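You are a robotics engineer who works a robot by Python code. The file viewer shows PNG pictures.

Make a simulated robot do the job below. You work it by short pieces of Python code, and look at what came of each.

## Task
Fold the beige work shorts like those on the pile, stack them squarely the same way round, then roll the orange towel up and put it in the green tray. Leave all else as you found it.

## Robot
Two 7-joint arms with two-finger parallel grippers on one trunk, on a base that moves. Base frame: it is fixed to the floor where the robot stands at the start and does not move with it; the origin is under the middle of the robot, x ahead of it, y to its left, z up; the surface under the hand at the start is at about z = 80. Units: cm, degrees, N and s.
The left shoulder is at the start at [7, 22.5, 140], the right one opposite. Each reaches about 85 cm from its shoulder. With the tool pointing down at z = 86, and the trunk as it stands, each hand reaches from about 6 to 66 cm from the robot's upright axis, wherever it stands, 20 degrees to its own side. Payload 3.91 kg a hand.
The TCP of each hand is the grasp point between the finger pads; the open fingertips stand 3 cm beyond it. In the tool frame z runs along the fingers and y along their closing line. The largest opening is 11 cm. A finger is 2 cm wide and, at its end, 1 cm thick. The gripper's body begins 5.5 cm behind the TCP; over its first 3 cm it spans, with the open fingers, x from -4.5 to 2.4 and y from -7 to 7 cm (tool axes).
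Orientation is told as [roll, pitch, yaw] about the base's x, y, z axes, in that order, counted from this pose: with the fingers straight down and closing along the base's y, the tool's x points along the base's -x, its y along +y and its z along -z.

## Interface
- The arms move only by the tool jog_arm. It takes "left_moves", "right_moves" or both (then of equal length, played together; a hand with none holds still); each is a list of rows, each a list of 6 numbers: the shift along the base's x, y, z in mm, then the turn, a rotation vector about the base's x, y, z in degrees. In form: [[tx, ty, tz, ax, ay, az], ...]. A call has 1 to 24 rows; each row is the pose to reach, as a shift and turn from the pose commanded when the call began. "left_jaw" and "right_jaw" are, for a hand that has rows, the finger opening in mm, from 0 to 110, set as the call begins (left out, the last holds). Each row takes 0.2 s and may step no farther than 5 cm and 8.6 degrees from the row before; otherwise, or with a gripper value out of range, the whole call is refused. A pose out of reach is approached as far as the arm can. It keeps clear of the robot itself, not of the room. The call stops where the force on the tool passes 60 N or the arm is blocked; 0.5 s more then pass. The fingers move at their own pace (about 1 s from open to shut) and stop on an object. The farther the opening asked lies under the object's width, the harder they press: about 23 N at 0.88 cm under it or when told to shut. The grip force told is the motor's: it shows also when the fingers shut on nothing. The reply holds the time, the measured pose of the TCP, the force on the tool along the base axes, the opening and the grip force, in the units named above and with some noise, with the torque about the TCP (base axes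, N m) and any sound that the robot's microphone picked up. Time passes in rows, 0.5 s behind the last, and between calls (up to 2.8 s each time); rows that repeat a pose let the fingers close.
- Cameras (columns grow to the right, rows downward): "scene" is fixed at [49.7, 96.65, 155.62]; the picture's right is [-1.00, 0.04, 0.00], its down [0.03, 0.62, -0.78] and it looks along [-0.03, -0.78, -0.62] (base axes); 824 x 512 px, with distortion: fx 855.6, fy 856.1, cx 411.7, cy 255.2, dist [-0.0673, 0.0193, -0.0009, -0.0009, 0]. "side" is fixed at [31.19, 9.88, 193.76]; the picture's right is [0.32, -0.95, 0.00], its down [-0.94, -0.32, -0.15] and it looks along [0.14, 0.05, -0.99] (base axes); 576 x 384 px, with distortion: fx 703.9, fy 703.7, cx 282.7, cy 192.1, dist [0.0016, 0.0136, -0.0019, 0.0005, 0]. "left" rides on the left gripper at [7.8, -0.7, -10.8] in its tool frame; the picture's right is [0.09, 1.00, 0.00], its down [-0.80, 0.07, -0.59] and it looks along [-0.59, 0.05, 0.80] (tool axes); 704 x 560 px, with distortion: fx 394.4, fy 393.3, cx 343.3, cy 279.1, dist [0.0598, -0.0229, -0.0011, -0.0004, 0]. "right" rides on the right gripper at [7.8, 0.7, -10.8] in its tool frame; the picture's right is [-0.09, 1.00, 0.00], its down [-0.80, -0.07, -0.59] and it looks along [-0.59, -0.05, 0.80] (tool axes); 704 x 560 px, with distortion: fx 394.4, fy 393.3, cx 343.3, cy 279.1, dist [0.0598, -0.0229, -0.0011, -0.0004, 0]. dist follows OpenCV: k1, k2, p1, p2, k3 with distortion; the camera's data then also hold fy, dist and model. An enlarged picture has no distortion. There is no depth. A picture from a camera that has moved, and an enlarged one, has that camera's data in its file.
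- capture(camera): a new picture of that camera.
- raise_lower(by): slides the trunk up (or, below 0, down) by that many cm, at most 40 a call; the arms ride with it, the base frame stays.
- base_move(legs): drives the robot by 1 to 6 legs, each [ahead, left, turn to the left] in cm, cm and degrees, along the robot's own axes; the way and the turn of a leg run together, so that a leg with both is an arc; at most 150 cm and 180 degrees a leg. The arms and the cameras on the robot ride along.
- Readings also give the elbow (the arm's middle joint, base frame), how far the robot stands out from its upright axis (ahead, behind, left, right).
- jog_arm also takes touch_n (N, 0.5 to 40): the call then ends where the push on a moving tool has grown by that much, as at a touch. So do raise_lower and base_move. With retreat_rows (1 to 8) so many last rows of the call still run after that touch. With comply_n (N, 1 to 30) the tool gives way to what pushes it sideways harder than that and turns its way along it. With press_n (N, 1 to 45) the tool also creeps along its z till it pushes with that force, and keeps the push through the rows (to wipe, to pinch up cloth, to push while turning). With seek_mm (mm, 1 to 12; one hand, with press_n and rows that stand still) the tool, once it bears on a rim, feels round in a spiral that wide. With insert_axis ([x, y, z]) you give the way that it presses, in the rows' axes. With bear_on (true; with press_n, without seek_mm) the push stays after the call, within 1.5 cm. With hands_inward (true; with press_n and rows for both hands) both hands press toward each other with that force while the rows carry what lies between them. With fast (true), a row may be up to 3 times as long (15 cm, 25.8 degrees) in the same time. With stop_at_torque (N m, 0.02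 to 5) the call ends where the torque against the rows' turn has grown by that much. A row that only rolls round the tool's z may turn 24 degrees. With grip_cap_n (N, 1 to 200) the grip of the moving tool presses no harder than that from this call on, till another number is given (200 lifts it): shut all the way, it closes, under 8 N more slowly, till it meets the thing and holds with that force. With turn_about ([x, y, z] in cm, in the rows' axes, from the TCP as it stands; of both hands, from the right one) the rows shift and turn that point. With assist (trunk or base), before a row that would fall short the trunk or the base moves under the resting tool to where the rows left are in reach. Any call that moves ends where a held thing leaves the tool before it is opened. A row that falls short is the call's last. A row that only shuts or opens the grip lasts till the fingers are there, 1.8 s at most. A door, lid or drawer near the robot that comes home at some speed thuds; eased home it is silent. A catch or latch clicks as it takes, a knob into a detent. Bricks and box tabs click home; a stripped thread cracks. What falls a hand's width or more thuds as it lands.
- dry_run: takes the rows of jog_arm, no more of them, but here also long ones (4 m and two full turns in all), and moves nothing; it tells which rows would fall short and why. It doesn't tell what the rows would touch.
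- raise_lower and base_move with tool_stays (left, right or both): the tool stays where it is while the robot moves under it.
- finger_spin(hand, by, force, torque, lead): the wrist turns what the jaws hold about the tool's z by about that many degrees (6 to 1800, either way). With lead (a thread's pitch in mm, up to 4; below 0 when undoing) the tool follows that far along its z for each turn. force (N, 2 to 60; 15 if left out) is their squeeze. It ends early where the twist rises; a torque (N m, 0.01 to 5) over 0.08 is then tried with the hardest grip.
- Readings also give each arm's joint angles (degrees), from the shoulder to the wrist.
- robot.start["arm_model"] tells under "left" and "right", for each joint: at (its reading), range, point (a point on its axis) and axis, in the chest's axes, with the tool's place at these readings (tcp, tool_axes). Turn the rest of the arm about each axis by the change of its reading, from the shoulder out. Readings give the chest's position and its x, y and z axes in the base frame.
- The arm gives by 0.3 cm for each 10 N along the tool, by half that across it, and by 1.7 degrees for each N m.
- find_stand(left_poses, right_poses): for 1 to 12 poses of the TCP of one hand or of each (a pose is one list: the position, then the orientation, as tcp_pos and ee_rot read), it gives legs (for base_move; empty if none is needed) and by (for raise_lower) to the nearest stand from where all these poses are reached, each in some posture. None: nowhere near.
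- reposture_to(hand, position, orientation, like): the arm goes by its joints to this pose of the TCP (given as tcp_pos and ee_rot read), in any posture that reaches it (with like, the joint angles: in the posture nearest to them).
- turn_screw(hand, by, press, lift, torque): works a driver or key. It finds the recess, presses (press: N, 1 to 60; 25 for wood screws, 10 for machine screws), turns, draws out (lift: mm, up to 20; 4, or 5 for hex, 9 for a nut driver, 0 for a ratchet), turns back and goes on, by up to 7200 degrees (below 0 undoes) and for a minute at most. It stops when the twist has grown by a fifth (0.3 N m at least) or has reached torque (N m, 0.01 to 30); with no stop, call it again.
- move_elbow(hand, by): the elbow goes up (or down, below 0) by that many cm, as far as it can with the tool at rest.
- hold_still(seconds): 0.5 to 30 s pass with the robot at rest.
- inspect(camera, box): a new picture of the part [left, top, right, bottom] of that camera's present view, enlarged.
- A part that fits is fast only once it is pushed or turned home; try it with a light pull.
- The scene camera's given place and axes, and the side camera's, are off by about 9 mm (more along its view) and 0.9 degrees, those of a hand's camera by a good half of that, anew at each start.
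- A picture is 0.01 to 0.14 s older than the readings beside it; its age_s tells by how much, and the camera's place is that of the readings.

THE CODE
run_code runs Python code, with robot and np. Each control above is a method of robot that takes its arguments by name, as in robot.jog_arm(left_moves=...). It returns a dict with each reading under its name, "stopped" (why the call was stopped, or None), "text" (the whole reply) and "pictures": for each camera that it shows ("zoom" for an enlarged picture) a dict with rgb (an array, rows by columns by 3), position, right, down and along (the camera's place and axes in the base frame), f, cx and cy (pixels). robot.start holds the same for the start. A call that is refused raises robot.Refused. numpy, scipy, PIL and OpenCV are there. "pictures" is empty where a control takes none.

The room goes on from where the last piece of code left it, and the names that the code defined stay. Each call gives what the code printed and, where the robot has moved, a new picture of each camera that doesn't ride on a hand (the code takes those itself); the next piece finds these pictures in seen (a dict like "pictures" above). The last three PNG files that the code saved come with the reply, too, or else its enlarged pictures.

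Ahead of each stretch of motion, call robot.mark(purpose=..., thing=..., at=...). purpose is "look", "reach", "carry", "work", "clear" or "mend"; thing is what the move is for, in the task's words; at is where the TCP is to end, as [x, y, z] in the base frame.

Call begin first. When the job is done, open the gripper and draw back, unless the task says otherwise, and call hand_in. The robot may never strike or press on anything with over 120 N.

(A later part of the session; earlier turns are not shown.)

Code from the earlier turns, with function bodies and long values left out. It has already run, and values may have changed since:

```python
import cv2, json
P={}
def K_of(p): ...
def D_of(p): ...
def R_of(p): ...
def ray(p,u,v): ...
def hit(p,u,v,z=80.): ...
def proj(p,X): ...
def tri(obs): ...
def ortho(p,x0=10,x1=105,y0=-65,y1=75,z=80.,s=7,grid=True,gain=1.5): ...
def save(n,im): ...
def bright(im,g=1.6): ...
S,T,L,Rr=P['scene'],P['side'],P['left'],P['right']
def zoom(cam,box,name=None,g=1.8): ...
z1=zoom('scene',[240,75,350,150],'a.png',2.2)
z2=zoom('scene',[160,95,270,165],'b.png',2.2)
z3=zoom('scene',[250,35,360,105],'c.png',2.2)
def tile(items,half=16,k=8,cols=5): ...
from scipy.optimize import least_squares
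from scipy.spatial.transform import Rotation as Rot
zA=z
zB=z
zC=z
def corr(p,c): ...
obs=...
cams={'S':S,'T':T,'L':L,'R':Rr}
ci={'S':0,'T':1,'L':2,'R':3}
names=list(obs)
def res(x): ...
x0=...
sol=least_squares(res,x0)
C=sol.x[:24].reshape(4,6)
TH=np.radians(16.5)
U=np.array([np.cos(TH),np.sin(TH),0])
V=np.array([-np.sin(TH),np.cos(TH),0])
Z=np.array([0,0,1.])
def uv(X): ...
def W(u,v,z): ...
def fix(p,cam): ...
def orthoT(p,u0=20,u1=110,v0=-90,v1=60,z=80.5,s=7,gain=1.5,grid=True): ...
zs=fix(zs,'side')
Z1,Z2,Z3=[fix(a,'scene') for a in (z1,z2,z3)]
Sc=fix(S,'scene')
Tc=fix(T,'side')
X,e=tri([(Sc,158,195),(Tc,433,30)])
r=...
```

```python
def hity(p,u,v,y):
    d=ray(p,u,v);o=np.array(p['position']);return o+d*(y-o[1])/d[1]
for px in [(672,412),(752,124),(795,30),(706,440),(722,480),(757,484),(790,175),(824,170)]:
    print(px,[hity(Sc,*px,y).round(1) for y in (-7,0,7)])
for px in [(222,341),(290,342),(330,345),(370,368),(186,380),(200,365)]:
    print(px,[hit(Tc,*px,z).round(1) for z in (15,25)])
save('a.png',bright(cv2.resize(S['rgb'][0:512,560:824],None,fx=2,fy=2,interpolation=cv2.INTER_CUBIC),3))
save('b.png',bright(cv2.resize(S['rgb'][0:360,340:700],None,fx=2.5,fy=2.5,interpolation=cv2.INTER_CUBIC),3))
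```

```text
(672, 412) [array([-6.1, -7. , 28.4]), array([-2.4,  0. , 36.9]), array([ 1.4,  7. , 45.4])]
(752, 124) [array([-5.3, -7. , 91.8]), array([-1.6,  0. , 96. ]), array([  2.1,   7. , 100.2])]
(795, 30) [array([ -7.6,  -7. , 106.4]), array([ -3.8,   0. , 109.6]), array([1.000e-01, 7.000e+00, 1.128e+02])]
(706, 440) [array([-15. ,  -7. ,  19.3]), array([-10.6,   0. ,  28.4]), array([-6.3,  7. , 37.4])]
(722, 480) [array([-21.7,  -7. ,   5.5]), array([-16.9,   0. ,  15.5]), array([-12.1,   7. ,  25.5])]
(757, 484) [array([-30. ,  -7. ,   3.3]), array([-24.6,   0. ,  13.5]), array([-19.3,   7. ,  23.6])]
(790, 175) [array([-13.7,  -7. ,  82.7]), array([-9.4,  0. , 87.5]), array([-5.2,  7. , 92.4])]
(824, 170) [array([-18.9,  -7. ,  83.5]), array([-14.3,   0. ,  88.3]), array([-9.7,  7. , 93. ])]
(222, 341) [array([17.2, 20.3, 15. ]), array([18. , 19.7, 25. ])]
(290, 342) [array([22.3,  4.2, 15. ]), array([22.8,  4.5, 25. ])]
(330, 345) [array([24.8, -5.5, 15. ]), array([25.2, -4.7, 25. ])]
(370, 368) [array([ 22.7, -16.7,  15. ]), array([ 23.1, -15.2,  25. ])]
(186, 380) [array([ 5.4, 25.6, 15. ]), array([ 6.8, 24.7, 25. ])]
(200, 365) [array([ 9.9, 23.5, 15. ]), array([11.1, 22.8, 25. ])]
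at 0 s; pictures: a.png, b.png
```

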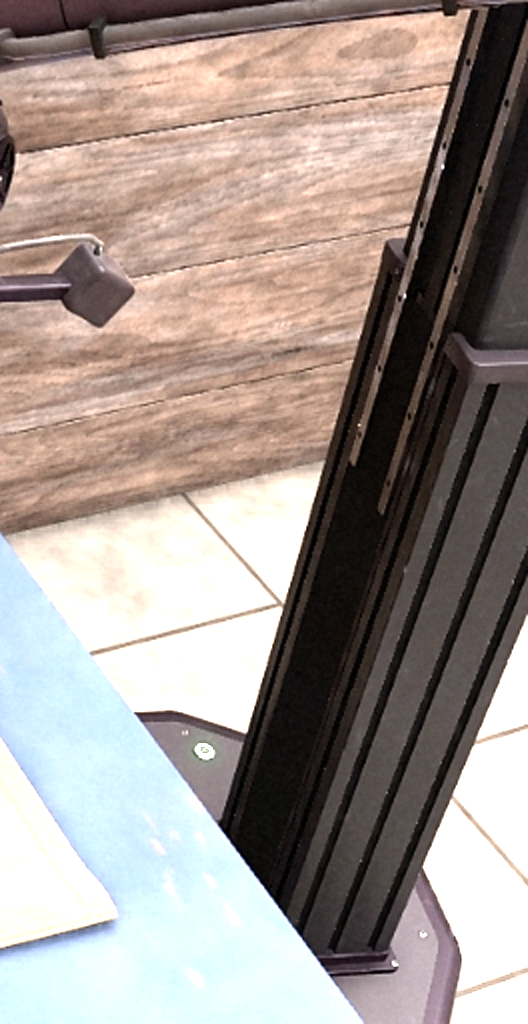

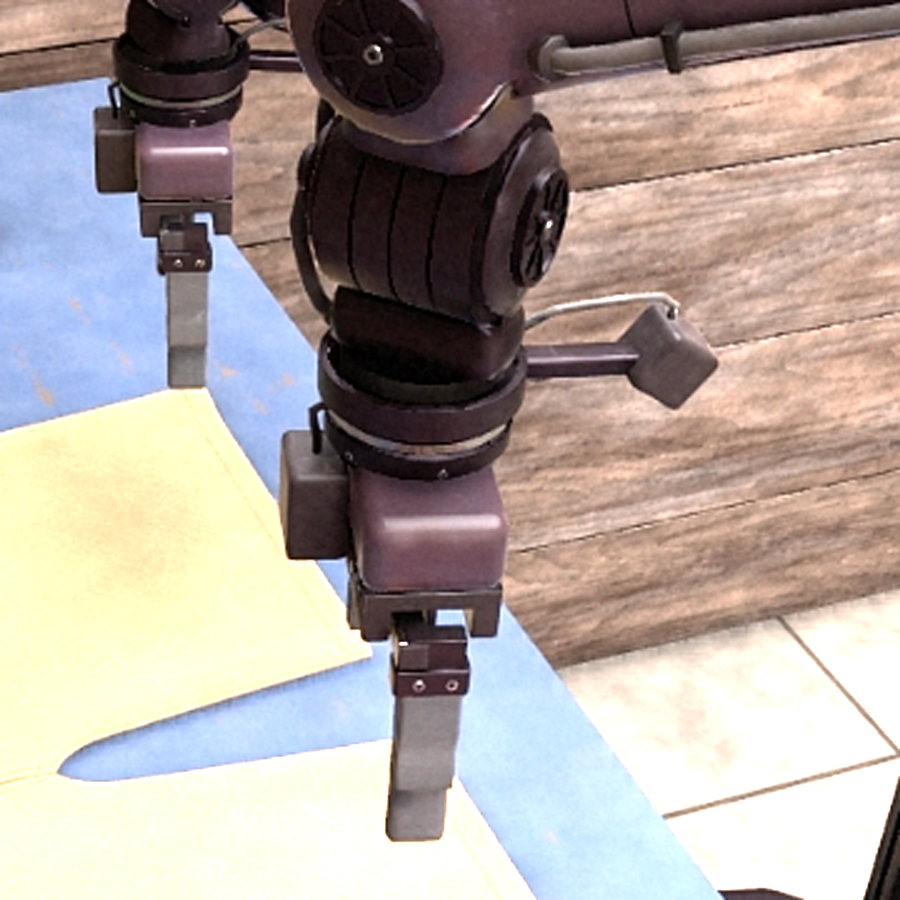

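```python
AM=robot.start['arm_model']
def rotm(a,t):
    x,y,z=a;c=np.cos(t);s=np.sin(t);k=1-c
    return np.array([[c+x*x*k,x*y*k-z*s,x*z*k+y*s],[y*x*k+z*s,c+y*y*k,y*z*k-x*s],[z*x*k-y*s,z*y*k+x*s,c+z*z*k]])
MD={h:dict(at=np.array(m['at']),rng=np.array(m['range']),pt=np.array(m['point']),ax=np.array(m['axis'])/np.linalg.norm(m['axis'],axis=1)[:,None],tcp=np.array(m['tcp']),R=np.array(m['tool_axes']).T) for h,m in AM.items()}
def fk(h,q):
    m=MD[h];Rm=np.eye(3);t=np.zeros(3);ps=[];axs=[]
    for i in range(7):
        ps.append(Rm@m['pt'][i]+t);axs.append(Rm@m['ax'][i])
        r=rotm(m['ax'][i],np.radians(q[i]-m['at'][i]))
        t=t+Rm@(m['pt'][i]-r@m['pt'][i]);Rm=Rm@r
    return Rm@m['tcp']+t,Rm@m['R'],np.array(ps),np.array(axs)
def ik(h,p,Rt,q0,it=40,center=0.0):
    m=MD[h];q=np.array(q0,float);lo,hi=m['rng'][:,0]+3,m['rng'][:,1]-3
    for k in range(it):
        x,Rm,ps,axs=fk(h,q)
        e=np.r_[p-x,20*Rot.from_matrix(Rt@Rm.T).as_rotvec()]
        if np.linalg.norm(e)<0.05 and (k>2 or center==0): break
        J=np.vstack([np.cross(axs,x-ps).T,20*axs.T])
        act=np.ones(7)
        for _ in range(2):
            Ja=J*act;Ji=Ja.T@np.linalg.inv(Ja@Ja.T+4*np.eye(6))
            dq=Ji@e
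            if center and k<3:
                g=-(q-(lo+hi)/2)/((hi-lo)/2);g=g**3*center
                dq=dq+(np.eye(7)-Ji@Ja)@g*act
            bad=((q<=lo)&(dq<0))|((q>=hi)&(dq>0))
            if not bad.any():break
            act[bad]=0
        dq=np.degrees(dq);mx=np.abs(dq).max()
        if mx>20:dq*=20/mx
        q=np.clip(q+dq,lo,hi)
    x,Rm,ps,axs=fk(h,q)
    return q,np.linalg.norm(np.r_[p-x,20*Rot.from_matrix(Rt@Rm.T).as_rotvec()])
R0=np.diag([-1.,1,-1])
def Rz(d):return rotm([0,0,1],np.radians(d))
def Rx(d):return rotm([1,0,0],np.radians(d))
def Ry(d):return rotm([0,1,0],np.radians(d))
def segd(a,b,c,d):
    t=np.linspace(0,1,7)[:,None];A=a+(b-a)*t;B=c+(d-c)*t
    return np.linalg.norm(A[:,None]-B[None],axis=2).min()
def caps(h,q):
    x,Rm,ps,_=fk(h,q)
    return [(ps[1],ps[3],6),(ps[3],ps[4],5),(ps[4],x-8*Rm[:,2],5),(x-7*Rm[:,2]-4*Rm[:,1],x-7*Rm[:,2]+4*Rm[:,1],3.5),(x-11*Rm[:,2],x-11*Rm[:,2]+8*Rm[:,0],2.5),(x-6*Rm[:,2],x+2*Rm[:,2],2)]
def armdist(ql,qr):
    return min(segd(a,b,c,d)-r-s for a,b,r in caps('left',ql) for c,d,s in caps('right',qr))
Q0={h:MD[h]['at'].copy() for h in MD}
def track(stand,paths,q0=Q0,verbose=False):
    # stand (u,v,heading rel table,chest z); paths: hand->list of (p_uvz,R_table)
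    su,sv,sh,cz=stand;Rb=Rz(sh);o=np.array([su,sv,cz])+Rb@[0.5,0,0]
    q={h:np.array(q0[h]) for h in q0};worst={h:0 for h in q};dmin=99
    n=len(next(iter(paths.values())))
    for i in range(n):
        es={}
        for h in paths:
            p,Rt=paths[h][i]
            q[h],e=ik(h,Rb.T@(np.array(p)-o),Rb.T@Rt,q[h],it=60 if i==0 else 25,center=0.3)
            worst[h]=max(worst[h],e);es[h]=e
        d=armdist(q['left'],q['right']) if len(paths)==2 else 99;dmin=min(dmin,d)
        if verbose: print(i,{h:(round(es[h],1),q[h].round(0).tolist(),(Rb@fk(h,q[h])[2][3]+o).round(0).tolist()) for h in paths},round(d,1))
    return worst,dmin
import time
def foldpath(u,v0,v1,hh,tiltf,yaw,n=7,roll=(0,0)):
    out=[]
    for s in np.linspace(0,1,n):
        Rt=Rx(-(roll[0]+(roll[1]-roll[0])*s))@Ry(-tiltf)@Rz(yaw)@R0
        tip=np.array([u,v0+(v1-v0)*s,80.3+hh*np.sin(np.pi*s)])
        out.append((tip-3*Rt[:,2],Rt))
    return out
t0=time.time();resu=[]
for far in ['right','left']:
  near='left' if far=='right' else 'right'
  for su in [0,10,18]:
    for sh in ([15,30,45,60] if far=='right' else [-15,-30,-45,-60]):
      for sv in ([-20,-10,0,10] if far=='right' else [-10,0,10,20]):
        for cz in [120,135]:
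          w,d=track((su,sv,sh,cz),{far:foldpath(80,-16.5,19,13,25 if su<10 else 10,0,5),near:foldpath(39,-27,29.5,17,0,0,5)})
          resu.append((max(w.values()),d,far,su,sv,sh,cz,round(w[far],1),round(w[near],1)))
print(time.time()-t0)
for su in [0,10,18]:
    for r in sorted([r for r in resu if r[3]==su],key=lambda r:r[0]+max(0,5-r[1]))[:8]: print(np.round(r[:2],1),r[2:])
```

```text
7.8104939460754395
[ 8.  11.5] ('left', 0, 20, -45, 120, np.float64(6.1), np.float64(8.0))
[9.8 9.1] ('left', 0, 10, -30, 120, np.float64(5.7), np.float64(9.8))
[10.5 10.3] ('left', 0, 20, -60, 120, np.float64(2.0), np.float64(10.5))
[10.9  7.8] ('left', 0, 10, -15, 120, np.float64(10.9), np.float64(8.5))
[12.  12.5] ('left', 0, 20, -30, 120, np.float64(12.0), np.float64(8.0))
[12.2  8.2] ('left', 0, 0, -15, 120, np.float64(5.9), np.float64(12.2))
[12.5  7.4] ('left', 0, 10, -45, 120, np.float64(1.3), np.float64(12.5))
[12.6  6.5] ('left', 0, 0, -15, 135, np.float64(10.3), np.float64(12.6))
[ 6.5 15.2] ('left', 10, 10, -30, 135, np.float64(6.5), np.float64(5.0))
[ 7.  12.9] ('left', 10, 10, -45, 135, np.float64(7.0), np.float64(7.0))
[ 7.8 12.4] ('left', 10, 10, -60, 135, np.float64(0.0), np.float64(7.8))
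[7.8 7.8] ('left', 10, 20, -60, 120, np.float64(0.0), np.float64(7.8))
[8.  4.6] ('left', 10, 10, -60, 120, np.float64(1.0), np.float64(8.0))
[8.4 6.4] ('left', 10, 10, -45, 120, np.float64(0.0), np.float64(8.4))
[ 8.6 10.8] ('left', 10, 20, -45, 120, np.float64(3.5), np.float64(8.6))
[ 8.9 10.6] ('left', 10, 10, -30, 120, np.float64(2.8), np.float64(8.9))
[ 2.7 14.6] ('left', 18, 10, -45, 135, np.float64(0.0), np.float64(2.7))
[ 3.  13.4] ('left', 18, 10, -60, 135, np.float64(0.0), np.float64(3.0))
[ 6.4 16.9] ('left', 18, 10, -30, 135, np.float64(6.4), np.float64(1.6))
[ 6.8 13.9] ('left', 18, 0, -15, 135, np.float64(2.4), np.float64(6.8))
[ 7.4 17.9] ('left', 18, 10, -15, 135, np.float64(7.4), np.float64(0.6))
[ 8.1 11.3] ('left', 18, 0, -60, 135, np.float64(0.0), np.float64(8.1))
[ 8.4 12.5] ('left', 18, 0, -30, 135, np.float64(0.0), np.float64(8.4))
[8.4 6.4] ('left', 18, 0, -60, 120, np.float64(0.0), np.float64(8.4))
at 0 s; pictures: none, as the robot has not moved
```

```python
SEEDS={'left':[MD['left']['at'],np.array([20,20,-30,90,0,-90,20.]),np.array([70,50,-70,80,-50,-50,60.])],
       'right':[MD['right']['at'],np.array([90,77,-110,111,-71,-7,123.]),np.array([70,50,-70,80,-50,-50,60.])]}
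for h in MD:
    for s in SEEDS[h]:
        x,Rm,ps,_=fk(h,s);print(h,x.round(0),Rm[:,2].round(2),Rm[:,0].round(2),ps[3].round(0))
# reach map for tool down, chest frame
rng=np.random.default_rng(0)
def best_ik(h,p,Rt,n=4):
    b=None
    for k in range(n):
        q0=SEEDS[h][k] if k<3 else MD[h]['rng'][:,0]+rng.random(7)*(MD[h]['rng'][:,1]-MD[h]['rng'][:,0])
        q,e=ik(h,p,Rt,q0,it=50)
        if b is None or e<b[1]: b=(q,e)
        if e<0.1:break
    return b
for dz in [-30,-42,-55]:
    print('dz',dz)
    for x in range(70,9,-10):
        print(x,' '.join('%4.0f'%best_ik('left',np.array([x,y,dz]),R0,5)[1] for y in range(70,-41,-10)))
```

```text
left [ 38.  36. -36.] [ 0.01  0.   -1.  ] [-1.    0.   -0.01] [15. 51. -0.]
left [ 56.  22. -40.] [ 0.32  0.34 -0.88] [-0.94  0.16 -0.28] [ 18.  32. -26.]
left [ 69.  36. -23.] [ 0.68  0.36 -0.64] [-0.68  0.64 -0.36] [26. 44. -6.]
right [ 43.  -5. -44.] [ 0.  0. -1.] [-1.  0. -0.] [ 11. -21. -30.]
right [ 38. -37. -36.] [ 0.01  0.   -1.  ] [-1.    0.   -0.01] [ 15. -52.  -1.]
right [ 69. -36. -23.] [ 0.68 -0.36 -0.64] [-0.68 -0.64 -0.37] [ 26. -45.  -6.]
dz -30
70   11    7    6    0    0    0    0    1    7   11   18   22
60    5    0    0    0    0    0    0    0    2    7   12   18
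50    0    0    0    0    0    0    0    0    0    3    9   16
40    0    0    0    0    0    0    0    2    2    2    8   14
30    0    0    0    0    0    0    3    4    0    2    7   14
20    0    0    0    0    4    6    5    3    4    3    7   13
10    0    0    0    4    9   11    9    3    4    3    6   12
dz -42
70   14    9    6    3    1    1    2    4    8   13   18   24
60    7    3    0    0    0    0    0    0    2    9   15   20
50    2    0    0    0    0    0    0    0    0    4   10   16
40    0    0    0    0    0    0    0    0    0    2    8   14
30    0    0    0    0    0    0    0    0    0    0    6   12
20    0    0    0    0    0    0    0    0    0    0    4   11
10    0    0    0    0    1    1    0    0    0    0    3   11
dz -55
70   18   13   10    8    6    6    6    8   12   17   22   27
60   12    7    5    1    0    0    0    2    7   12   18   23
50    6    2    0    0    0    0    0    0    0    6   13   19
40    2    0    0    0    0    0    0    0    0    2    9   16
30    0    0    0    0    0    0    0    0    0    0    7   13
20    0    0    0    0    0    0    0    0    0    0    5   12
10    0    0    0    0    0    0    0    0    0    0    4   11
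at 0 s; pictures: none, as the robot has not moved
```

```python
def track1(h,stand,path,seeds=(0,1,2)):
    su,sv,sh,cz=stand;Rb=Rz(sh);o=np.array([su,sv,cz])+Rb@[0.5,0,0];best=None
    for s in seeds:
        q=SEEDS[h][s];w=0;qs=[]
        for i,(p,Rt) in enumerate(path):
            q,e=ik(h,Rb.T@(np.array(p)-o),Rb.T@Rt,q,it=50 if i==0 else 20,center=0.3);w=max(w,e);qs.append(q)
            if best is not None and w>best[0]:break
        if best is None or w<best[0]:best=(w,qs)
        if w<0.2:break
    return best
t0=time.time();resu=[]
for far in ['right','left']:
  near='left' if far=='right' else 'right';sg=1 if far=='right' else -1
  for su in [17]:
    for sh in [30,45,60,75,90]:
      for sv in [10,17,24,31,38]:
        for cz in [122,130,138]:
          st=(su,1.3-sg*sv,sg*sh,cz)
          a=track1(far,st,foldpath(79,-16.5,19,13,10,0,5,roll=(0,20)))
          if a[0]>4: continue
          b=track1(near,st,foldpath(39,-27,29.5,17,0,0,5,roll=(0,20)))
          d=min(armdist(*( (y,x) if far=='right' else (x,y))) for x,y in zip(a[1],b[1]))
          resu.append((round(max(a[0],b[0]),1),round(d,1),far,st,round(a[0],1),round(b[0],1)))
print(time.time()-t0)
for r in sorted(resu,key=lambda r:r[0]+max(0,5-r[1]))[:25]: print(*r)
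```

```text
9.015024185180664
2.6 11.7 left (17, 25.3, -75, 130) 0.1 2.6
3.1 17.9 right (17, -8.7, 45, 138) 3.1 2.7
4.1 12.3 left (17, 18.3, -60, 130) 0.0 4.1
4.1 8.0 left (17, 18.3, -90, 130) 0.0 4.1
4.4 10.8 left (17, 18.3, -75, 130) 0.1 4.4
4.8 15.1 left (17, 18.3, -75, 138) 0.1 4.8
6.5 9.6 left (17, 25.3, -75, 122) 0.8 6.5
6.8 9.8 left (17, 25.3, -90, 130) 0.0 6.8
7.1 10.0 right (17, -8.7, 45, 122) 1.8 7.1
7.2 12.1 left (17, 11.3, -45, 130) 0.0 7.2
7.2 8.1 left (17, 18.3, -75, 122) 1.0 7.2
7.4 8.1 left (17, 11.3, -75, 138) 0.0 7.4
7.7 10.5 left (17, 11.3, -60, 130) 0.0 7.7
7.8 5.5 right (17, -8.7, 90, 122) 1.1 7.8
7.8 8.0 left (17, 11.3, -75, 122) 0.0 7.8
8.0 10.9 right (17, -15.7, 60, 122) 2.3 8.0
8.0 10.3 left (17, 18.3, -60, 122) 0.6 8.0
8.1 15.3 left (17, 11.3, -60, 138) 0.0 8.1
7.3 4.0 left (17, 11.3, -75, 130) 0.0 7.3
7.0 3.7 left (17, 11.3, -90, 122) 2.4 7.0
8.5 12.7 left (17, 18.3, -45, 122) 0.0 8.5
8.5 7.7 left (17, 11.3, -60, 122) 0.2 8.5
8.6 12.8 left (17, 25.3, -90, 138) 0.0 8.6
8.8 6.6 right (17, -8.7, 90, 138) 0.1 8.8
9.1 9.5 left (17, 11.3, -45, 122) 0.0 9.1
at 0 s; pictures: none, as the robot has not moved
```

```python
t0=time.time();resu=[]
for far in ['right','left']:
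  near='left' if far=='right' else 'right';sg=1 if far=='right' else -1
  for su,tf in [(0,30),(8,20),(15,10)]:
    for sh in [0,15,30,45]:
      for sv in [0,6,12,18,24]:
        for cz in [118,126,134]:
          st=(su,-13.7-sg*sv,sg*sh,cz)
          a=track1(far,st,foldpath(79,-16.5,-11,9,tf,0,3,roll=(0,20)))
          if a[0]>3: continue
          b=track1(near,st,foldpath(39,-27,-0.5,15,0,0,3,roll=(0,20)))
          d=min(armdist(*( (y,x) if far=='right' else (x,y))) for x,y in zip(a[1],b[1]))
          resu.append((round(max(a[0],b[0]),1),round(d,1),far,st,round(a[0],1),round(b[0],1)))
print(time.time()-t0)
for su in [0,8,15]:
  for r in sorted([r for r in resu if r[3][0]==su],key=lambda r:r[0]+max(0,8-r[1])*.3)[:10]: print(*r)
```

```text
15.66127610206604
1.1 7.2 right (0, -37.7, 45, 118) 1.1 1.1
2.6 12.0 left (0, 10.3, -45, 126) 0.0 2.6
2.6 6.7 right (0, -13.7, 15, 126) 1.9 2.6
3.6 15.6 left (0, 4.300000000000001, -45, 126) 0.0 3.6
3.1 5.6 left (0, -1.6999999999999993, -30, 134) 2.3 3.1
4.2 7.6 left (0, 4.300000000000001, -45, 134) 0.4 4.2
1.4 -1.8 right (0, -25.7, 30, 118) 0.0 1.4
2.2 0.4 left (0, 10.3, -30, 118) 2.2 1.9
3.0 3.0 right (0, -31.7, 45, 126) 0.4 3.0
4.7 12.1 left (0, -1.6999999999999993, -30, 126) 0.0 4.7
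0.0 12.4 left (8, -1.6999999999999993, -30, 134) 0.0 0.0
0.0 14.4 left (8, 4.300000000000001, -45, 134) 0.0 0.0
0.0 3.2 right (8, -37.7, 45, 118) 0.0 0.0
0.1 2.8 right (8, -25.7, 45, 134) 0.0 0.1
0.0 2.1 left (8, 10.3, -45, 134) 0.0 0.0
1.9 8.9 left (8, -1.6999999999999993, -45, 126) 0.0 1.9
0.0 1.4 right (8, -19.7, 30, 134) 0.0 0.0
0.0 1.4 right (8, -31.7, 30, 118) 0.0 0.0
0.7 3.5 right (8, -37.7, 45, 126) 0.7 0.0
2.1 8.5 right (8, -25.7, 30, 134) 2.1 0.0
0.0 9.7 left (15, -1.6999999999999993, -45, 134) 0.0 0.0
0.2 7.0 right (15, -31.7, 45, 118) 0.2 0.0
0.0 5.6 right (15, -37.7, 45, 126) 0.0 0.0
0.9 22.8 left (15, 10.3, -45, 134) 0.0 0.9
1.4 22.9 left (15, 4.300000000000001, -45, 134) 0.0 1.4
0.0 2.4 right (15, -31.7, 45, 126) 0.0 0.0
1.8 18.1 right (15, -19.7, 15, 134) 1.8 0.0
0.3 2.8 right (15, -31.7, 30, 126) 0.3 0.0
0.0 1.7 right (15, -31.7, 45, 134) 0.0 0.0
0.0 1.4 right (15, -13.7, 15, 134) 0.0 0.0
at 0 s; pictures: none, as the robot has not moved
```

```python
def tippose(u,v,z,roll=0,tf=0,yaw=0):
    Rt=Rx(-roll)@Ry(-tf)@Rz(yaw)@R0
    return (np.array([u,v,z])-3*Rt[:,2],Rt)
def margin(h,qs):
    r=MD[h]['rng'];qs=np.array(qs)
    return np.minimum(qs-r[:,0],r[:,1]-qs).min(0)
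resu=[]
for DR in [22,26]:
 farP=[tippose(80,-15.6,88),tippose(80,-15.6,80.2),tippose(80,-11.5,87,15),tippose(80,15-DR,81.5,30),tippose(80,19-DR,86,30)]
 nearP=[tippose(37.5,-27.8,88),tippose(37.5,-27.8,80.2),tippose(37.5,-12,95,15),tippose(37.5,27-DR,81.5,30),tippose(37.5,31-DR,86,30)]
 for su in [10,13,16]:
  for sh in [-30,-40,-50]:
    for sv in [-2,2,6,10]:
      for cz in [130,135,140]:
          st=(su,sv,sh,cz)
          a=track1('left',st,farP,(0,));
          if a[0]>1: continue
          b=track1('right',st,nearP,(0,))
          d=min(armdist(x,y) for x,y in zip(a[1],b[1]))
          resu.append((round(max(a[0],b[0]),1),round(d,1),DR,st,margin('left',a[1]).round(0),margin('right',b[1]).round(0)))
for r in sorted(resu,key=lambda r:3*r[0]+max(0,10-r[1])*.5-0.2*min(r[4].min(),r[5].min()))[:20]: print(*r)
```

```text
0.0 22.0 26 (16, 6, -50, 140) [95. 35. 10.  8. 22. 78.  3.] [ 64.   5.  43.  36.  68.   7. 117.]
0.6 19.5 22 (16, 10, -50, 135) [94. 33. 13.  9. 16. 78.  7.] [ 67.   6.  43.  29.  68.   3. 121.]
0.6 20.3 26 (16, 10, -50, 135) [94. 33. 13.  9. 16. 78.  7.] [ 67.  12.  46.  29.  68.   3. 123.]
1.0 18.1 26 (13, 6, -50, 135) [94. 38. 14.  9. 17. 78. 12.] [ 68.   3.  47.  35.  70.   3. 120.]
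1.1 18.6 22 (16, 6, -50, 135) [ 92.  48.  46.  23.  17. 103.  17.] [ 64.   3.  42.  29.  70.   3. 112.]
1.1 19.4 26 (16, 6, -50, 135) [ 95.  48.  46.  23.  17. 107.  17.] [ 64.   6.  43.  29.  70.   3. 121.]
1.4 22.0 22 (16, 6, -50, 140) [91. 35. 10.  8. 22. 78.  3.] [ 64.   3.  40.  36.  68.   7. 115.]
1.4 21.7 26 (16, 2, -50, 140) [ 88.  47.  46.  17.  23. 103.  19.] [ 62.   3.  40.  38.  70.   6. 115.]
1.6 18.6 26 (16, 2, -50, 135) [ 93.  59.  47.  39.  18. 103.  17.] [ 61.   3.  42.  31.  71.   3. 112.]
1.8 17.5 26 (13, 2, -40, 135) [95. 31.  3. 14. 16. 75.  3.] [ 60.   3.  50.  31.  74.   3. 115.]
1.9 17.9 26 (16, 2, -40, 135) [94. 30. 32.  8. 16. 94. 22.] [ 54.   4.  47.  25.  74.   3. 114.]
2.1 17.4 22 (16, 2, -40, 135) [94. 30. 32.  8. 16. 94. 22.] [ 54.   3.  47.  25.  74.   3. 108.]
2.4 18.0 22 (13, 6, -50, 135) [94. 38. 14.  9. 17. 78. 12.] [ 68.   3.  45.  35.  70.   3. 117.]
2.4 18.0 26 (13, 2, -50, 135) [ 95.  51.  45.  20.  18. 101.  22.] [ 66.   3.  45.  37.  71.   3. 117.]
2.4 17.7 26 (16, -2, -40, 135) [ 94.  47.  45.  30.  17. 106.  21.] [ 54.   3.  47.  28.  76.   3. 108.]
2.6 17.2 26 (16, -2, -30, 135) [94. 21.  3. 11. 16. 75.  9.] [ 46.   3.  52.  23.  79.   3. 108.]
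2.6 20.3 26 (16, -2, -40, 140) [99. 32. 21.  8. 22. 87. 20.] [ 54.   3.  44.  37.  74.   3. 110.]
2.9 21.0 26 (13, 2, -50, 140) [95. 39.  8.  8. 23. 75.  4.] [ 67.   3.  42.  44.  70.   7. 119.]
3.0 16.1 22 (13, 10, -50, 130) [89. 35. 10. 10. 11. 73.  9.] [ 72.   4.  47.  27.  70.   3. 125.]
3.0 17.2 26 (13, 10, -50, 130) [89. 35. 10. 10. 11. 73.  9.] [ 72.  11.  50.  27.  70.   3. 128.]
at 0 s; pictures: none, as the robot has not moved
```

```python
resu=[]
DR=26
for tfn in [0,15]:
 farP=[tippose(80,-15.6,88,0,8),tippose(80,-15.6,80.2,0,8),tippose(80,-11.5,87,20,8),tippose(80,15-DR,81.5,35,8),tippose(80,19-DR,86,35,8)]
 nearP=[tippose(38,-27.8,88,0,tfn),tippose(38,-27.8,80.2,0,tfn),tippose(38,-12,93,25,tfn),tippose(38,27-DR,81.5,35,tfn),tippose(38,31-DR,86,35,tfn)]
 for su in [10,13,16]:
  for sh in [-40,-50,-60]:
    for sv in [4,8,12,16]:
      for cz in [132,136,140]:
          st=(su,sv,sh,cz)
          a=track1('left',st,farP,(0,));
          if a[0]>1: continue
          for sd in (0,1):
            b=track1('right',st,nearP,(sd,))
            d=min(armdist(x,y) for x,y in zip(a[1],b[1]))
            resu.append((round(max(a[0],b[0]),1),round(d,1),tfn,sd,st,margin('left',a[1]).round(0),margin('right',b[1]).round(0)))
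for r in sorted(resu,key=lambda r:3*r[0]+max(0,10-r[1])*.5-0.2*min(r[5].min(),r[6].min()))[:24]: print(*r)
```

```text
0.0 24.0 15 0 (16, 16, -60, 136) [ 83.  44.  46.  12.  21. 104.  11.] [ 71.  12.  26.  31.  58.  14. 124.]
0.0 23.0 15 0 (16, 12, -60, 136) [ 80.  60.  48.  37.  21. 104.   9.] [ 66.  10.  24.  32.  59.  12. 121.]
0.0 18.6 15 0 (13, 12, -60, 132) [ 88.  61.  47.  35.  17. 107.  13.] [ 70.   8.  32.  32.  62.   8. 120.]
0.0 27.0 15 0 (16, 12, -60, 140) [ 76.  50.  47.  19.  26. 106.  11.] [ 67.   8.  20.  38.  58.  17. 131.]
0.0 20.5 15 0 (16, 16, -60, 132) [ 89.  55.  47.  32.  16. 104.   9.] [ 71.   9.  33.  27.  60.   8. 118.]
0.0 22.3 15 0 (13, 12, -60, 136) [ 81.  52.  47.  20.  22. 109.  15.] [ 71.   7.  27.  37.  60.  14. 125.]
0.0 22.6 15 0 (16, 8, -50, 136) [ 87.  49.  47.  31.  20. 103.  13.] [ 55.   9.  26.  28.  63.   7. 115.]
0.0 21.9 0 0 (16, 16, -60, 136) [ 83.  44.  46.  12.  21. 104.  11.] [ 81.  12.  43.  41.  64.   6. 125.]
0.0 19.4 15 0 (16, 12, -60, 132) [ 88.  63.  48.  47.  17. 103.   7.] [ 66.  11.  30.  27.  61.   6. 116.]
0.0 21.0 0 0 (16, 12, -60, 136) [ 80.  60.  48.  37.  21. 104.   9.] [ 76.   7.  40.  42.  65.   5. 122.]
0.0 23.7 0 0 (16, 12, -60, 140) [ 76.  50.  47.  19.  26. 106.  11.] [ 77.   5.  37.  47.  64.  11. 124.]
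0.0 18.1 15 0 (10, 12, -60, 132) [ 87.  51.  45.  13.  18. 106.  19.] [ 75.   5.  34.  38.  62.  11. 124.]
0.0 18.7 15 0 (16, 8, -60, 132) [ 89.  57.  48.  50.  18. 102.   7.] [ 61.   7.  27.  28.  63.   5. 114.]
0.0 22.4 15 0 (16, 8, -60, 136) [ 79.  64.  48.  49.  22. 102.   8.] [ 62.   5.  22.  33.  61.  10. 119.]
0.0 20.2 15 1 (16, 8, -60, 136) [ 79.  64.  48.  49.  22. 102.   8.] [75.  5. 35. 40.  5.  7. 74.]
0.1 19.7 15 0 (13, 16, -60, 132) [ 83.  43.  45.   6.  17. 104.  15.] [ 76.   9.  35.  32.  60.  10. 123.]
0.0 18.4 15 0 (13, 8, -50, 132) [ 92.  50.  46.  29.  17. 106.  16.] [ 60.   7.  34.  28.  66.   4. 114.]
0.0 21.4 15 0 (16, 4, -40, 136) [ 95.  37.  45.  22.  20. 103.  17.] [ 44.   6.  28.  27.  55.   4. 112.]
0.0 20.5 15 1 (16, 8, -50, 136) [ 87.  49.  47.  31.  20. 103.  13.] [70.  9. 40. 34.  7.  4. 71.]
0.1 19.6 15 0 (13, 12, -50, 132) [92. 32. 19.  8. 17. 90. 12.] [ 64.  12.  37.  27.  64.   5. 116.]
0.0 15.8 0 1 (16, 16, -60, 136) [ 83.  44.  46.  12.  21. 104.  11.] [81.  4. 27. 51.  3.  3. 26.]
0.2 21.3 15 0 (13, 8, -50, 136) [ 86.  37.  46.   6.  21. 104.  18.] [ 60.   6.  29.  33.  63.  10. 119.]
0.0 18.0 15 0 (13, 8, -60, 132) [ 88.  60.  48.  48.  18. 105.  12.] [ 66.   3.  29.  33.  64.   7. 118.]
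0.0 11.5 15 1 (13, 12, -60, 132) [ 88.  61.  47.  35.  17. 107.  13.] [79.  4. 32. 40.  3.  5. 19.]
at 0 s; pictures: none, as the robot has not moved
```

```python
ST=dict(robot.start)
def upd(r):
    for k,v in r.items():
        if k not in('pictures',): ST[k]=v
    return r
def show(r=None):
    r=r or ST
    x,y,hd=ST['robot x, y, heading']
    print('t',ST['t'],'stopped:',r.get('stopped'),'| base uv',uv([x,y]).round(1),'hd',round(hd-16.5,1),'chest z',ST['chest position'][2])
    for h in('left','right'):
        p,Rt=cur(h)
        print(' ',h,'tip',(p+3*Rt[:,2]).round(2),'dir',Rt[:,2].round(2),'y',Rt[:,1].round(2),'w',ST[h+'_gripper_width'],'F',np.round(uv(ST[h+'_ft_force']),1),'q',np.round(ST[h+'_joint angles']).astype(int).tolist(),'elb',uv(ST[h+'_elbow']).round(0))
    ex=[l for l in r['text'].split('\n') if not l.startswith(('t:','left_','right_','trunk tr','robot x','stands','chest'))]
    if ex: print('  ',ex)
RT=Rz(16.5)
def cur(h):
    p=uv(ST[h+'_tcp_pos']);Rb=Rot.from_euler('xyz',ST[h+'_ee_rot'],degrees=True).as_matrix()@R0
    return p,RT.T@Rb
def legto(u,v,hd):
    x,y,h0=ST['robot x, y, heading'];d=W(u,v,0)-[x,y,0];th=hd+16.5-h0
    k=1 if abs(th)<1e-3 else np.sin(np.radians(th/2))/np.radians(th/2)
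    l=Rz(-h0-th/2)@d/k
    return [float(l[0]),float(l[1]),float(th)]
def cap(c):
    return fix(robot.capture(camera=c)['pictures'][c],c)
robot.mark(purpose='reach',thing='beige work shorts',at=list(W(38,-27.8,83)))
leg=legto(-1,14,-60);print(leg)
r=upd(robot.base_move(legs=[leg]));show(r)
pr=cap('right');pl=cap('left');save('r.png',bright(pr['rgb']));save('l.png',bright(pl['rgb'],1.2))
```

```text
[-9.592810252590471, 10.86831915655614, -43.4]
t 2.5 stopped: None | base uv [-0.9 13.8] hd -58.7 chest z 140.0
  left tip [ 50.09   0.18 100.33] dir [ 0.  0. -1.] y [0.86 0.52 0.  ] w 10.99 F [-0.8  0.1  0.7] q [90, 77, -111, 112, -71, -7, 124] elb [ 51.  27. 139.]
  right tip [ 17.46 -26.19  93.1 ] dir [-0.  0. -1.] y [ 0.86  0.52 -0.  ] w 10.99 F [-0.3  0.3 -1.4] q [5, -2, -26, 95, 4, -101, 23] elb [-13.  -6. 110.]
at 2 s; pictures: scene, side, r.png, l.png
```

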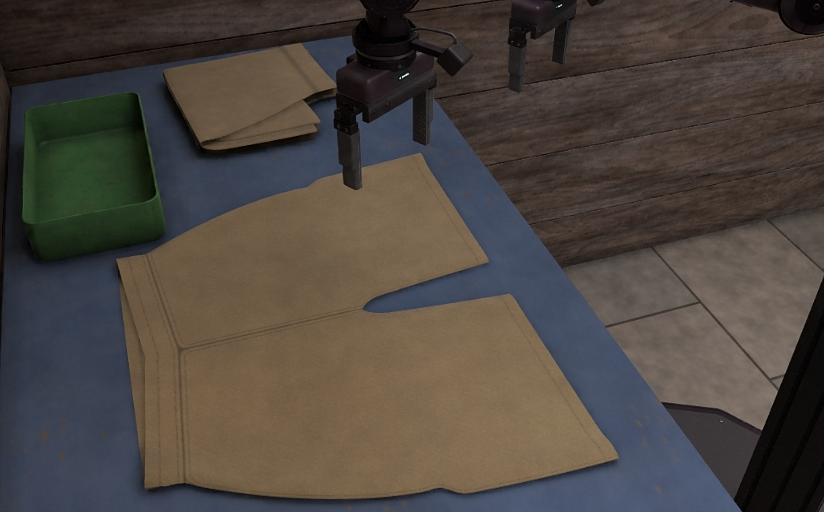

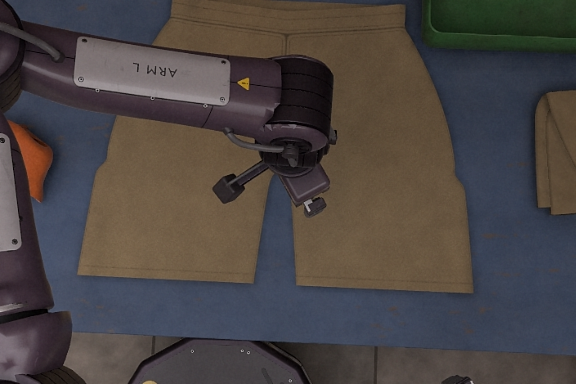

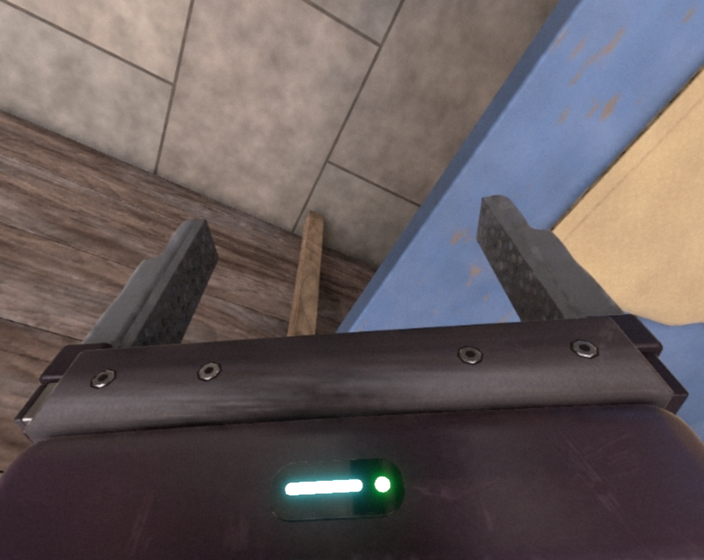

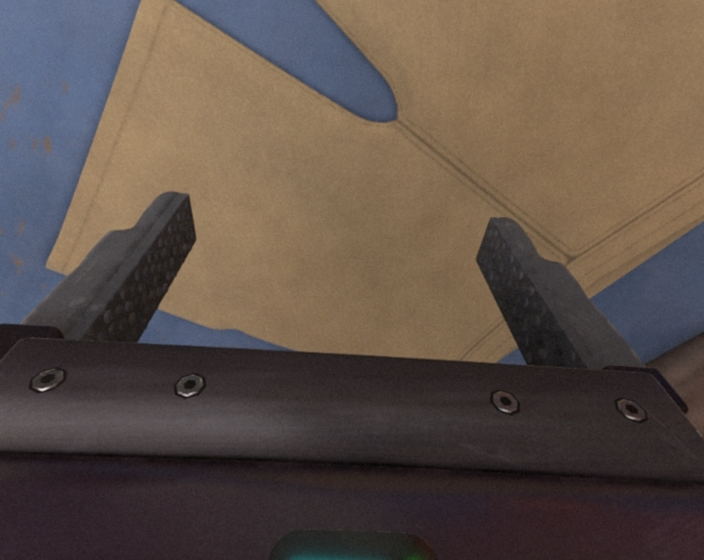

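```python
def fixh(p,h):
    # apply hand-camera correction found at the start (tool frame = R0 then)
    c=C[2 if h=='left' else 3];p0=P[h]
    Rrel=R_of(p).T@R_of(p0)
    return corr(p,np.r_[Rrel@c[:3],Rrel@c[3:]])
print('leg',uv(hit(pr,314,215,0)).round(1),'floor seen to',uv(hit(pr,418,204,0)).round(1),uv(hit(pr,555,2,0)).round(1))
plc=fixh(pl,'left');prc=fixh(pr,'right')
for n,px in {'crotch(54.2,1.4)':(398,121),'Rout(35,-29.9)':(46,267),'WC(77.3,1.2)':(571,260)}.items():
    print(n,uv(hit(pl,*px,80.3)).round(1),uv(hit(plc,*px,80.3)).round(1))
print('Rout by right',uv(hit(prc,553,231,80.3)).round(1))
sc=cap('scene');sd=cap('side')
def fingers(h):
    p,Rt=cur(h);w=ST[h+'_gripper_width']/2
    return [W(*(p+3*Rt[:,2]+s*(w+0.5)*Rt[:,1])) for s in(1,-1)]
print(proj(sc,fingers('left')),proj(sc,fingers('right')),proj(sd,fingers('left')))
save('a.png',orthoT(sd,u0=20,u1=90,v0=-50,v1=55,z=80.3,s=10))
zoom('scene',[320,20,600,200],'b.png',2)
```

```text
leg [ 30.1 -72.3   0. ] floor seen to [ 56.2 -55.6   0. ] [56.9 -2.5  0. ]
crotch(54.2,1.4) [54.4  2.  80.3] [54.3  2.1 80.3]
Rout(35,-29.9) [ 35.  -30.4  80.3] [ 35.1 -30.3  80.3]
WC(77.3,1.2) [77.6  2.  80.3] [77.3  2.3 80.3]
Rout by right [ 35.7 -25.4  80.3]
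[[353.06929392 187.14008245]
 [421.03575509 142.99655349]] [[515.24238497  90.84906412]
 [557.73452527  62.78349354]] [[266.57179653 132.72538173]
 [309.6520517  209.0725988 ]]
at 2 s; pictures: a.png, b.png
```

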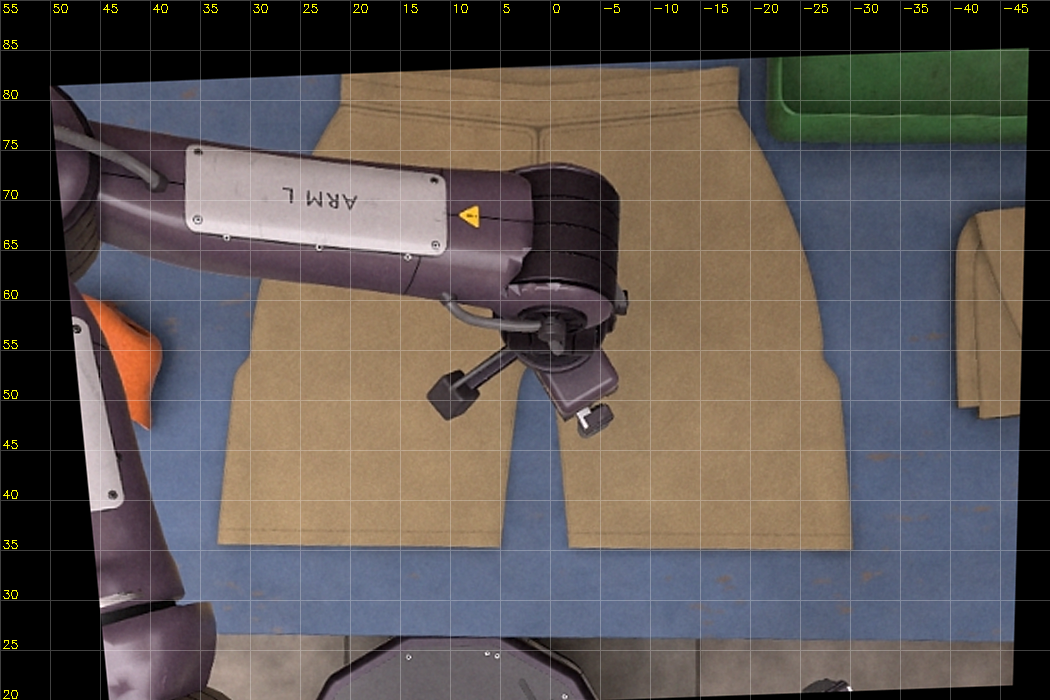

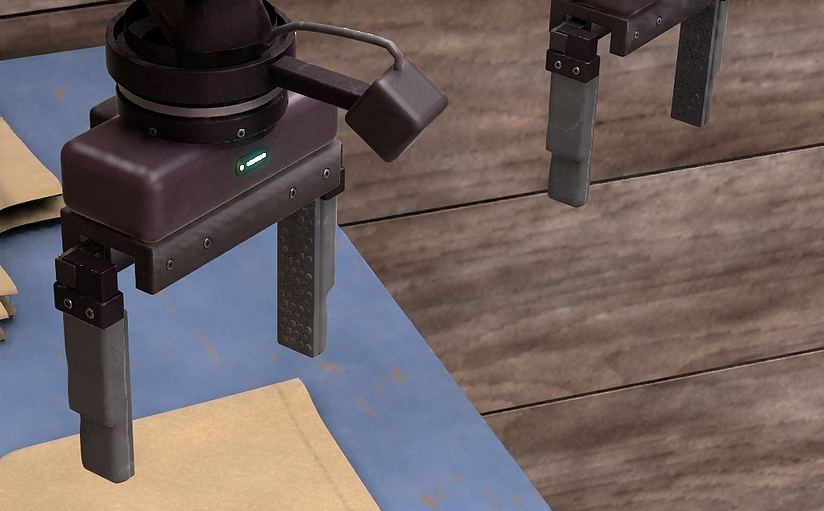

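```python
from scipy.spatial.transform import Slerp
from scipy.interpolate import PchipInterpolator
def tipof(h):
    p,Rt=cur(h);return p+3*Rt[:,2]
def mkrows(ways,step=3.5,astep=7.0,n=None,ease=True,start=None,hold=0):
    """ways: hand -> list of (tcp_uvz,R) with equal counts; smooth path through them"""
    segs={};k=None
    for h,w in ways.items():
        s=(start or {}).get(h) or cur(h)
        ps=np.array([s[0]]+[a[0] for a in w]);Rs=Rot.from_matrix([s[1]]+[a[1] for a in w])
        cost=np.maximum(np.linalg.norm(np.diff(ps,axis=0),axis=1)/step,np.degrees((Rs[1:]*Rs[:-1].inv()).magnitude())/astep)
        segs[h]=(ps,Rs);k=cost if k is None else np.maximum(k,cost)
    k=np.maximum(k,0.2);t=np.r_[0,np.cumsum(k)]
    N=n or max(1,int(np.ceil(t[-1]+(1.5 if ease else 0))))
    if ease and N>3:
        wv=np.ones(N);wv[0]=0.55;wv[-1]=0.4;wv[-2]=0.8
    else: wv=np.ones(N)
    ts=np.cumsum(wv)/wv.sum()*t[-1];ts[-1]=t[-1];ts=np.minimum(ts,t[-1])
    out={}
    for h,(ps,Rs) in segs.items():
        pp=PchipInterpolator(t,ps)(ts) if len(t)>2 else ps[0]+(ps[1]-ps[0])*(ts/t[-1])[:,None]
        rr=Slerp(t,Rs)(ts)
        rows=[list(map(float,np.r_[RT@(p-ps[0])*10,RT@np.degrees((r*Rs[0].inv()).as_rotvec())])) for p,r in zip(pp,rr)]
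        out[h+'_moves']=rows+[rows[-1]]*hold
    return out
def dry(rows):
    r=robot.dry_run(**rows);print('DRY',len(next(iter(rows.values()))),r['text']);return r
def go(rows,**kw):
    r=upd(robot.jog_arm(**rows,**kw));show(r);return r
robot.mark(purpose='reach',thing='beige work shorts',at=list(W(38,-27.8,83)))
r=upd(robot.base_move(legs=[legto(16.5,13,-58.7)]));show(r)
rows=mkrows({'left':[tippose(78,-13,92),tippose(80,-15.6,84)],'right':[tippose(37,-27.5,88),tippose(37.7,-27.8,84)]})
dry(rows)
```

```text
t 4.5 stopped: None | base uv [16.6 13.2] hd -58.8 chest z 140.0
  left tip [ 67.5   -0.59 100.29] dir [-0. -0. -1.] y [ 0.86  0.52 -0.  ] w 10.99 F [-0.8  1.2 -0.7] q [90, 77, -111, 112, -71, -7, 124] elb [ 68.  27. 139.]
  right tip [ 34.87 -26.98  93.12] dir [-0.  0. -1.] y [ 0.86  0.52 -0.  ] w 10.99 F [-0.7 -0.1 -1.4] q [5, -2, -26, 96, 4, -101, 23] elb [  5.  -7. 110.]
DRY 13 right hand would fall short: row 5, 6, 7, 8, 9, 10 (row 5: the arm would meet the robot's body; short by 0.5 cm and 6.0 degrees; another posture of the arm reaches the last pose; with assist the robot looks for a place from which the rows are in reach)
at 5 s; pictures: scene, side
```

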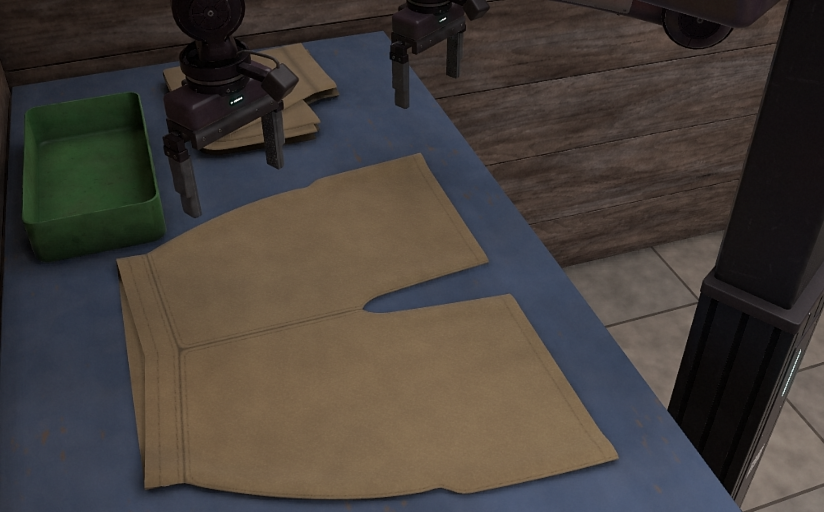

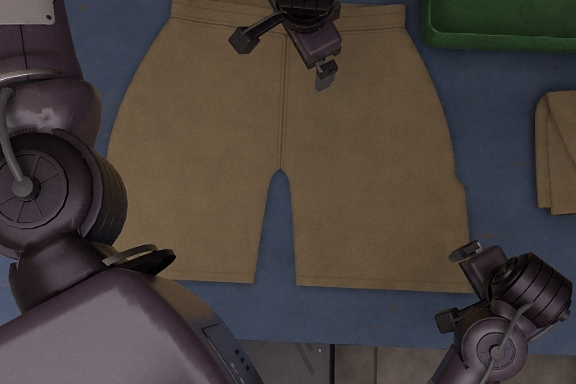

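```python
def dryways(ways):
    s={h:cur(h) for h in ways};out={}
    for h,w in ways.items():
        out[h+'_moves']=[list(map(float,np.r_[RT@(p-s[h][0])*10,RT@np.degrees(Rot.from_matrix(Rt@s[h][1].T).as_rotvec())])) for p,Rt in w]
    r=robot.dry_run(**out);print('DRY',r['text']);return r
DR=26
farP=[tippose(80,-15.6,84),tippose(80,-15.6,80.2),tippose(80,-14,85,10),tippose(80,-11.5,87,20),tippose(80,15-DR,81.5,35),tippose(80,19-DR,86,35)]
dryways({'left':farP})
for yaw in (0,-180+1e-3):
  for tf in (0,15):
    nearP=[tippose(37.7,-27.8,84,0,0,yaw),tippose(37.7,-27.8,80.2,0,0,yaw),tippose(37.7,-22,89,12,tf/2,yaw),tippose(37.7,-12,93,25,tf,yaw),tippose(37.7,27-DR,81.5,35,tf,yaw),tippose(37.7,31-DR,86,35,tf,yaw)]
    print(yaw,tf);dryways({'right':nearP})
    for sd in(0,1):
        w,qs=track1('right',(16.6,13.2,-58.8,140),nearP,(sd,));print(round(w,1),[q.round().astype(int).tolist() for q in qs])
w,qs=track1('left',(16.6,13.2,-58.8,140),farP,(0,));print(round(w,1),[q.round().astype(int).tolist() for q in qs])
```

```text
DRY every row is in reach
0 0
DRY right hand would fall short: row 5, 6 (row 5: the arm would meet the robot's body; short by 3.4 cm and 2.0 degrees; no clear posture reaches the last pose from here; it does with the base 7.1 cm ahead and 7.1 to the left; it does with the tool turned by [14.0, 4.0, 0.0] degrees about the base axes; with assist the robot looks for a place from which the rows are in reach)
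0.0 [[12, -3, -25, 73, -21, -85, -14], [14, -2, -27, 65, -21, -78, -11], [9, 7, -46, 92, -15, -91, 2], [21, 9, -78, 100, -7, -103, 24], [21, -12, -108, 66, -4, -96, 49], [19, -14, -108, 71, -7, -105, 52]]
0.4 [[70, 7, -115, 65, -58, -8, 92], [60, 6, -106, 55, -58, -14, 81], [62, 8, -99, 81, -76, -37, 105], [80, -20, -123, 90, -81, -24, 148], [21, -20, -100, 53, -61, -94, 98], [14, -17, -96, 65, -48, -107, 83]]
0 15
DRY right hand would fall short: row 6 (row 6: the arm would meet the robot's body; short by 4.3 cm and 0.0 degrees; the last pose is in reach with the trunk moved by -10.0 cm; with assist the robot looks for a place from which the rows are in reach)
0.0 [[12, -3, -25, 73, -21, -85, -14], [14, -2, -27, 65, -21, -78, -11], [6, 11, -45, 97, -15, -83, 1], [29, 20, -92, 109, 2, -89, 28], [30, -8, -124, 76, 7, -90, 52], [29, -11, -122, 81, 2, -98, 55]]
0.0 [[70, 7, -115, 65, -58, -8, 92], [60, 6, -106, 55, -58, -14, 81], [61, 15, -99, 90, -67, -41, 100], [71, -7, -118, 101, -81, -50, 144], [32, -20, -121, 64, -69, -83, 122], [23, -14, -109, 74, -55, -100, 99]]
-179.999 0
DRY right hand would fall short: row 2, 5, 6 (row 2: the arm would meet the robot's body; short by 3.6 cm and 0.0 degrees; no clear posture reaches the last pose from here; it does with the base 0.0 cm ahead and 20.0 to the left; it does with the tool turned by [14.0, 4.0, 0.0] degrees about the base axes; with assist the robot looks for a place from which the rows are in reach)
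1.8 [[12, -15, -26, 67, 52, -80, 98], [12, -17, -20, 60, 42, -73, 103], [14, 0, -61, 83, 71, -90, 110], [38, 3, -107, 93, 67, -110, 157], [14, -19, -119, 51, 67, -92, 168], [21, -20, -127, 63, 70, -105, 169]]
1.8 [[12, -3, -24, 73, -23, -85, 169], [12, -5, -26, 66, -2, -79, 150], [10, 7, -55, 91, 25, -91, 151], [33, 7, -99, 96, 47, -106, 169], [14, -19, -119, 51, 66, -93, 169], [21, -20, -127, 63, 70, -105, 169]]
-179.999 15
DRY right hand would fall short: row 2, 5, 6 (row 2: the arm would meet the robot's body; short by 3.6 cm and 0.0 degrees; the last pose is in reach with the trunk moved by -10.0 cm; with assist the robot looks for a place from which the rows are in reach)
0.0 [[12, -15, -26, 67, 52, -80, 98], [12, -17, -20, 60, 42, -73, 103], [1, -3, -48, 91, 63, -77, 105], [-14, -6, -63, 101, 81, -50, 94], [-23, -16, -70, 63, 70, -21, 124], [-31, -19, -70, 68, 75, -15, 116]]
0.6 [[12, -3, -24, 73, -23, -85, 169], [12, -5, -26, 66, -2, -79, 150], [4, 8, -49, 96, 22, -83, 148], [32, 14, -105, 105, 59, -89, 163], [15, -11, -124, 62, 73, -80, 167], [23, -20, -139, 66, 81, -99, 169]]
4.8 [[64, 19, -116, 12, -55, 25, 156], [59, 15, -131, 7, -42, 36, 169], [59, 25, -64, 5, -62, -4, 119], [56, 32, -46, 5, -66, -5, 104], [40, 33, -10, 5, -57, -4, 77], [40, 39, -8, 5, -68, -5, 76]]
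at 5 s; pictures: scene, side
```

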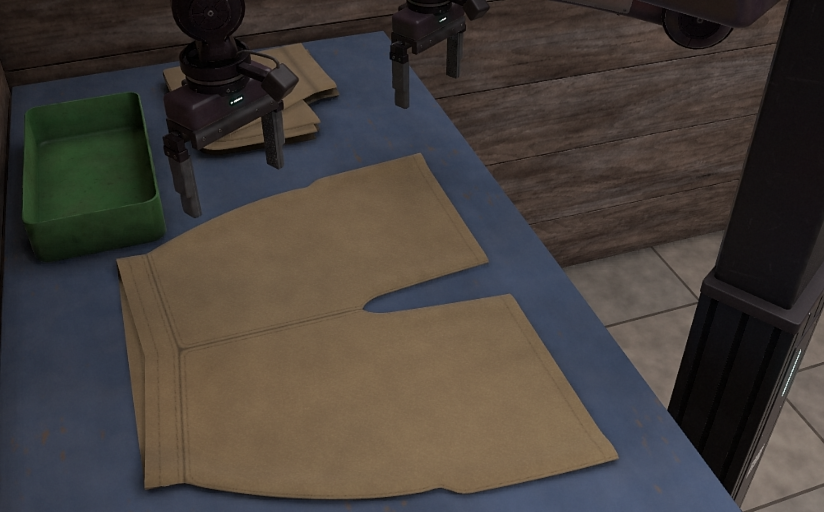

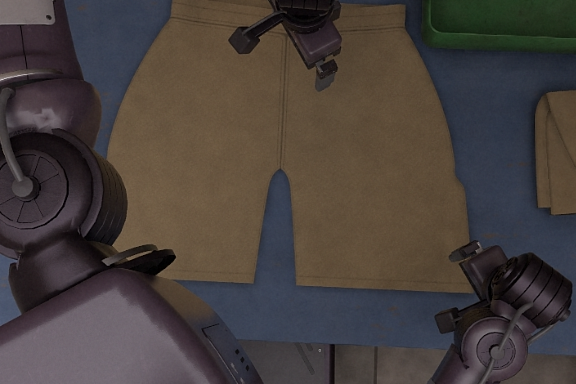

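```python
rows=mkrows({'left':[tippose(76,-10,94,0,0,-30),tippose(80,-15.6,84)],'right':[tippose(36.8,-27.5,86.5,0,0,-45),tippose(37.7,-27.8,83.5)]})
r=dry(rows)
if 'every row' in r['text']:
    robot.mark(purpose='reach',thing='beige work shorts',at=list(W(80,-15.6,87)))
    go(rows,left_jaw=50,right_jaw=50)
    pl=fixh(cap('left'),'left');pr=fixh(cap('right'),'right')
    save('l.png',bright(pl['rgb'],1.3));save('r.png',bright(pr['rgb'],1.3))
    save('a.png',np.hstack([orthoT(pl,70,90,-28,-6,z=80.3,s=22,gain=1.3),orthoT(pr,28,48,-38,-16,z=80.3,s=22,gain=1.3)]))
```

```text
DRY 13 every row is in reach
t 8.3 stopped: None | base uv [16.6 13.2] hd -58.8 chest z 139.97
  left tip [ 80.08 -15.8   83.89] dir [ 0.  0. -1.] y [0. 1. 0.] w 4.99 F [-0.1  0.3 -0.2] q [64, 19, -114, 13, -56, 23, 155] elb [ 60.   1. 127.]
  right tip [ 37.51 -27.77  83.58] dir [ 0. -0. -1.] y [-0.  1. -0.] w 5.01 F [ 0.3 -1.3 -0.4] q [12, -3, -24, 73, -24, -84, -11] elb [  7. -10. 111.]
   ["left joints allow a turn about the tool's z of: [360.0, -10.0]", "right joints allow a turn about the tool's z of: [90.0, -280.0]"]
at 8 s; pictures: scene, side, l.png, r.png, a.png
```

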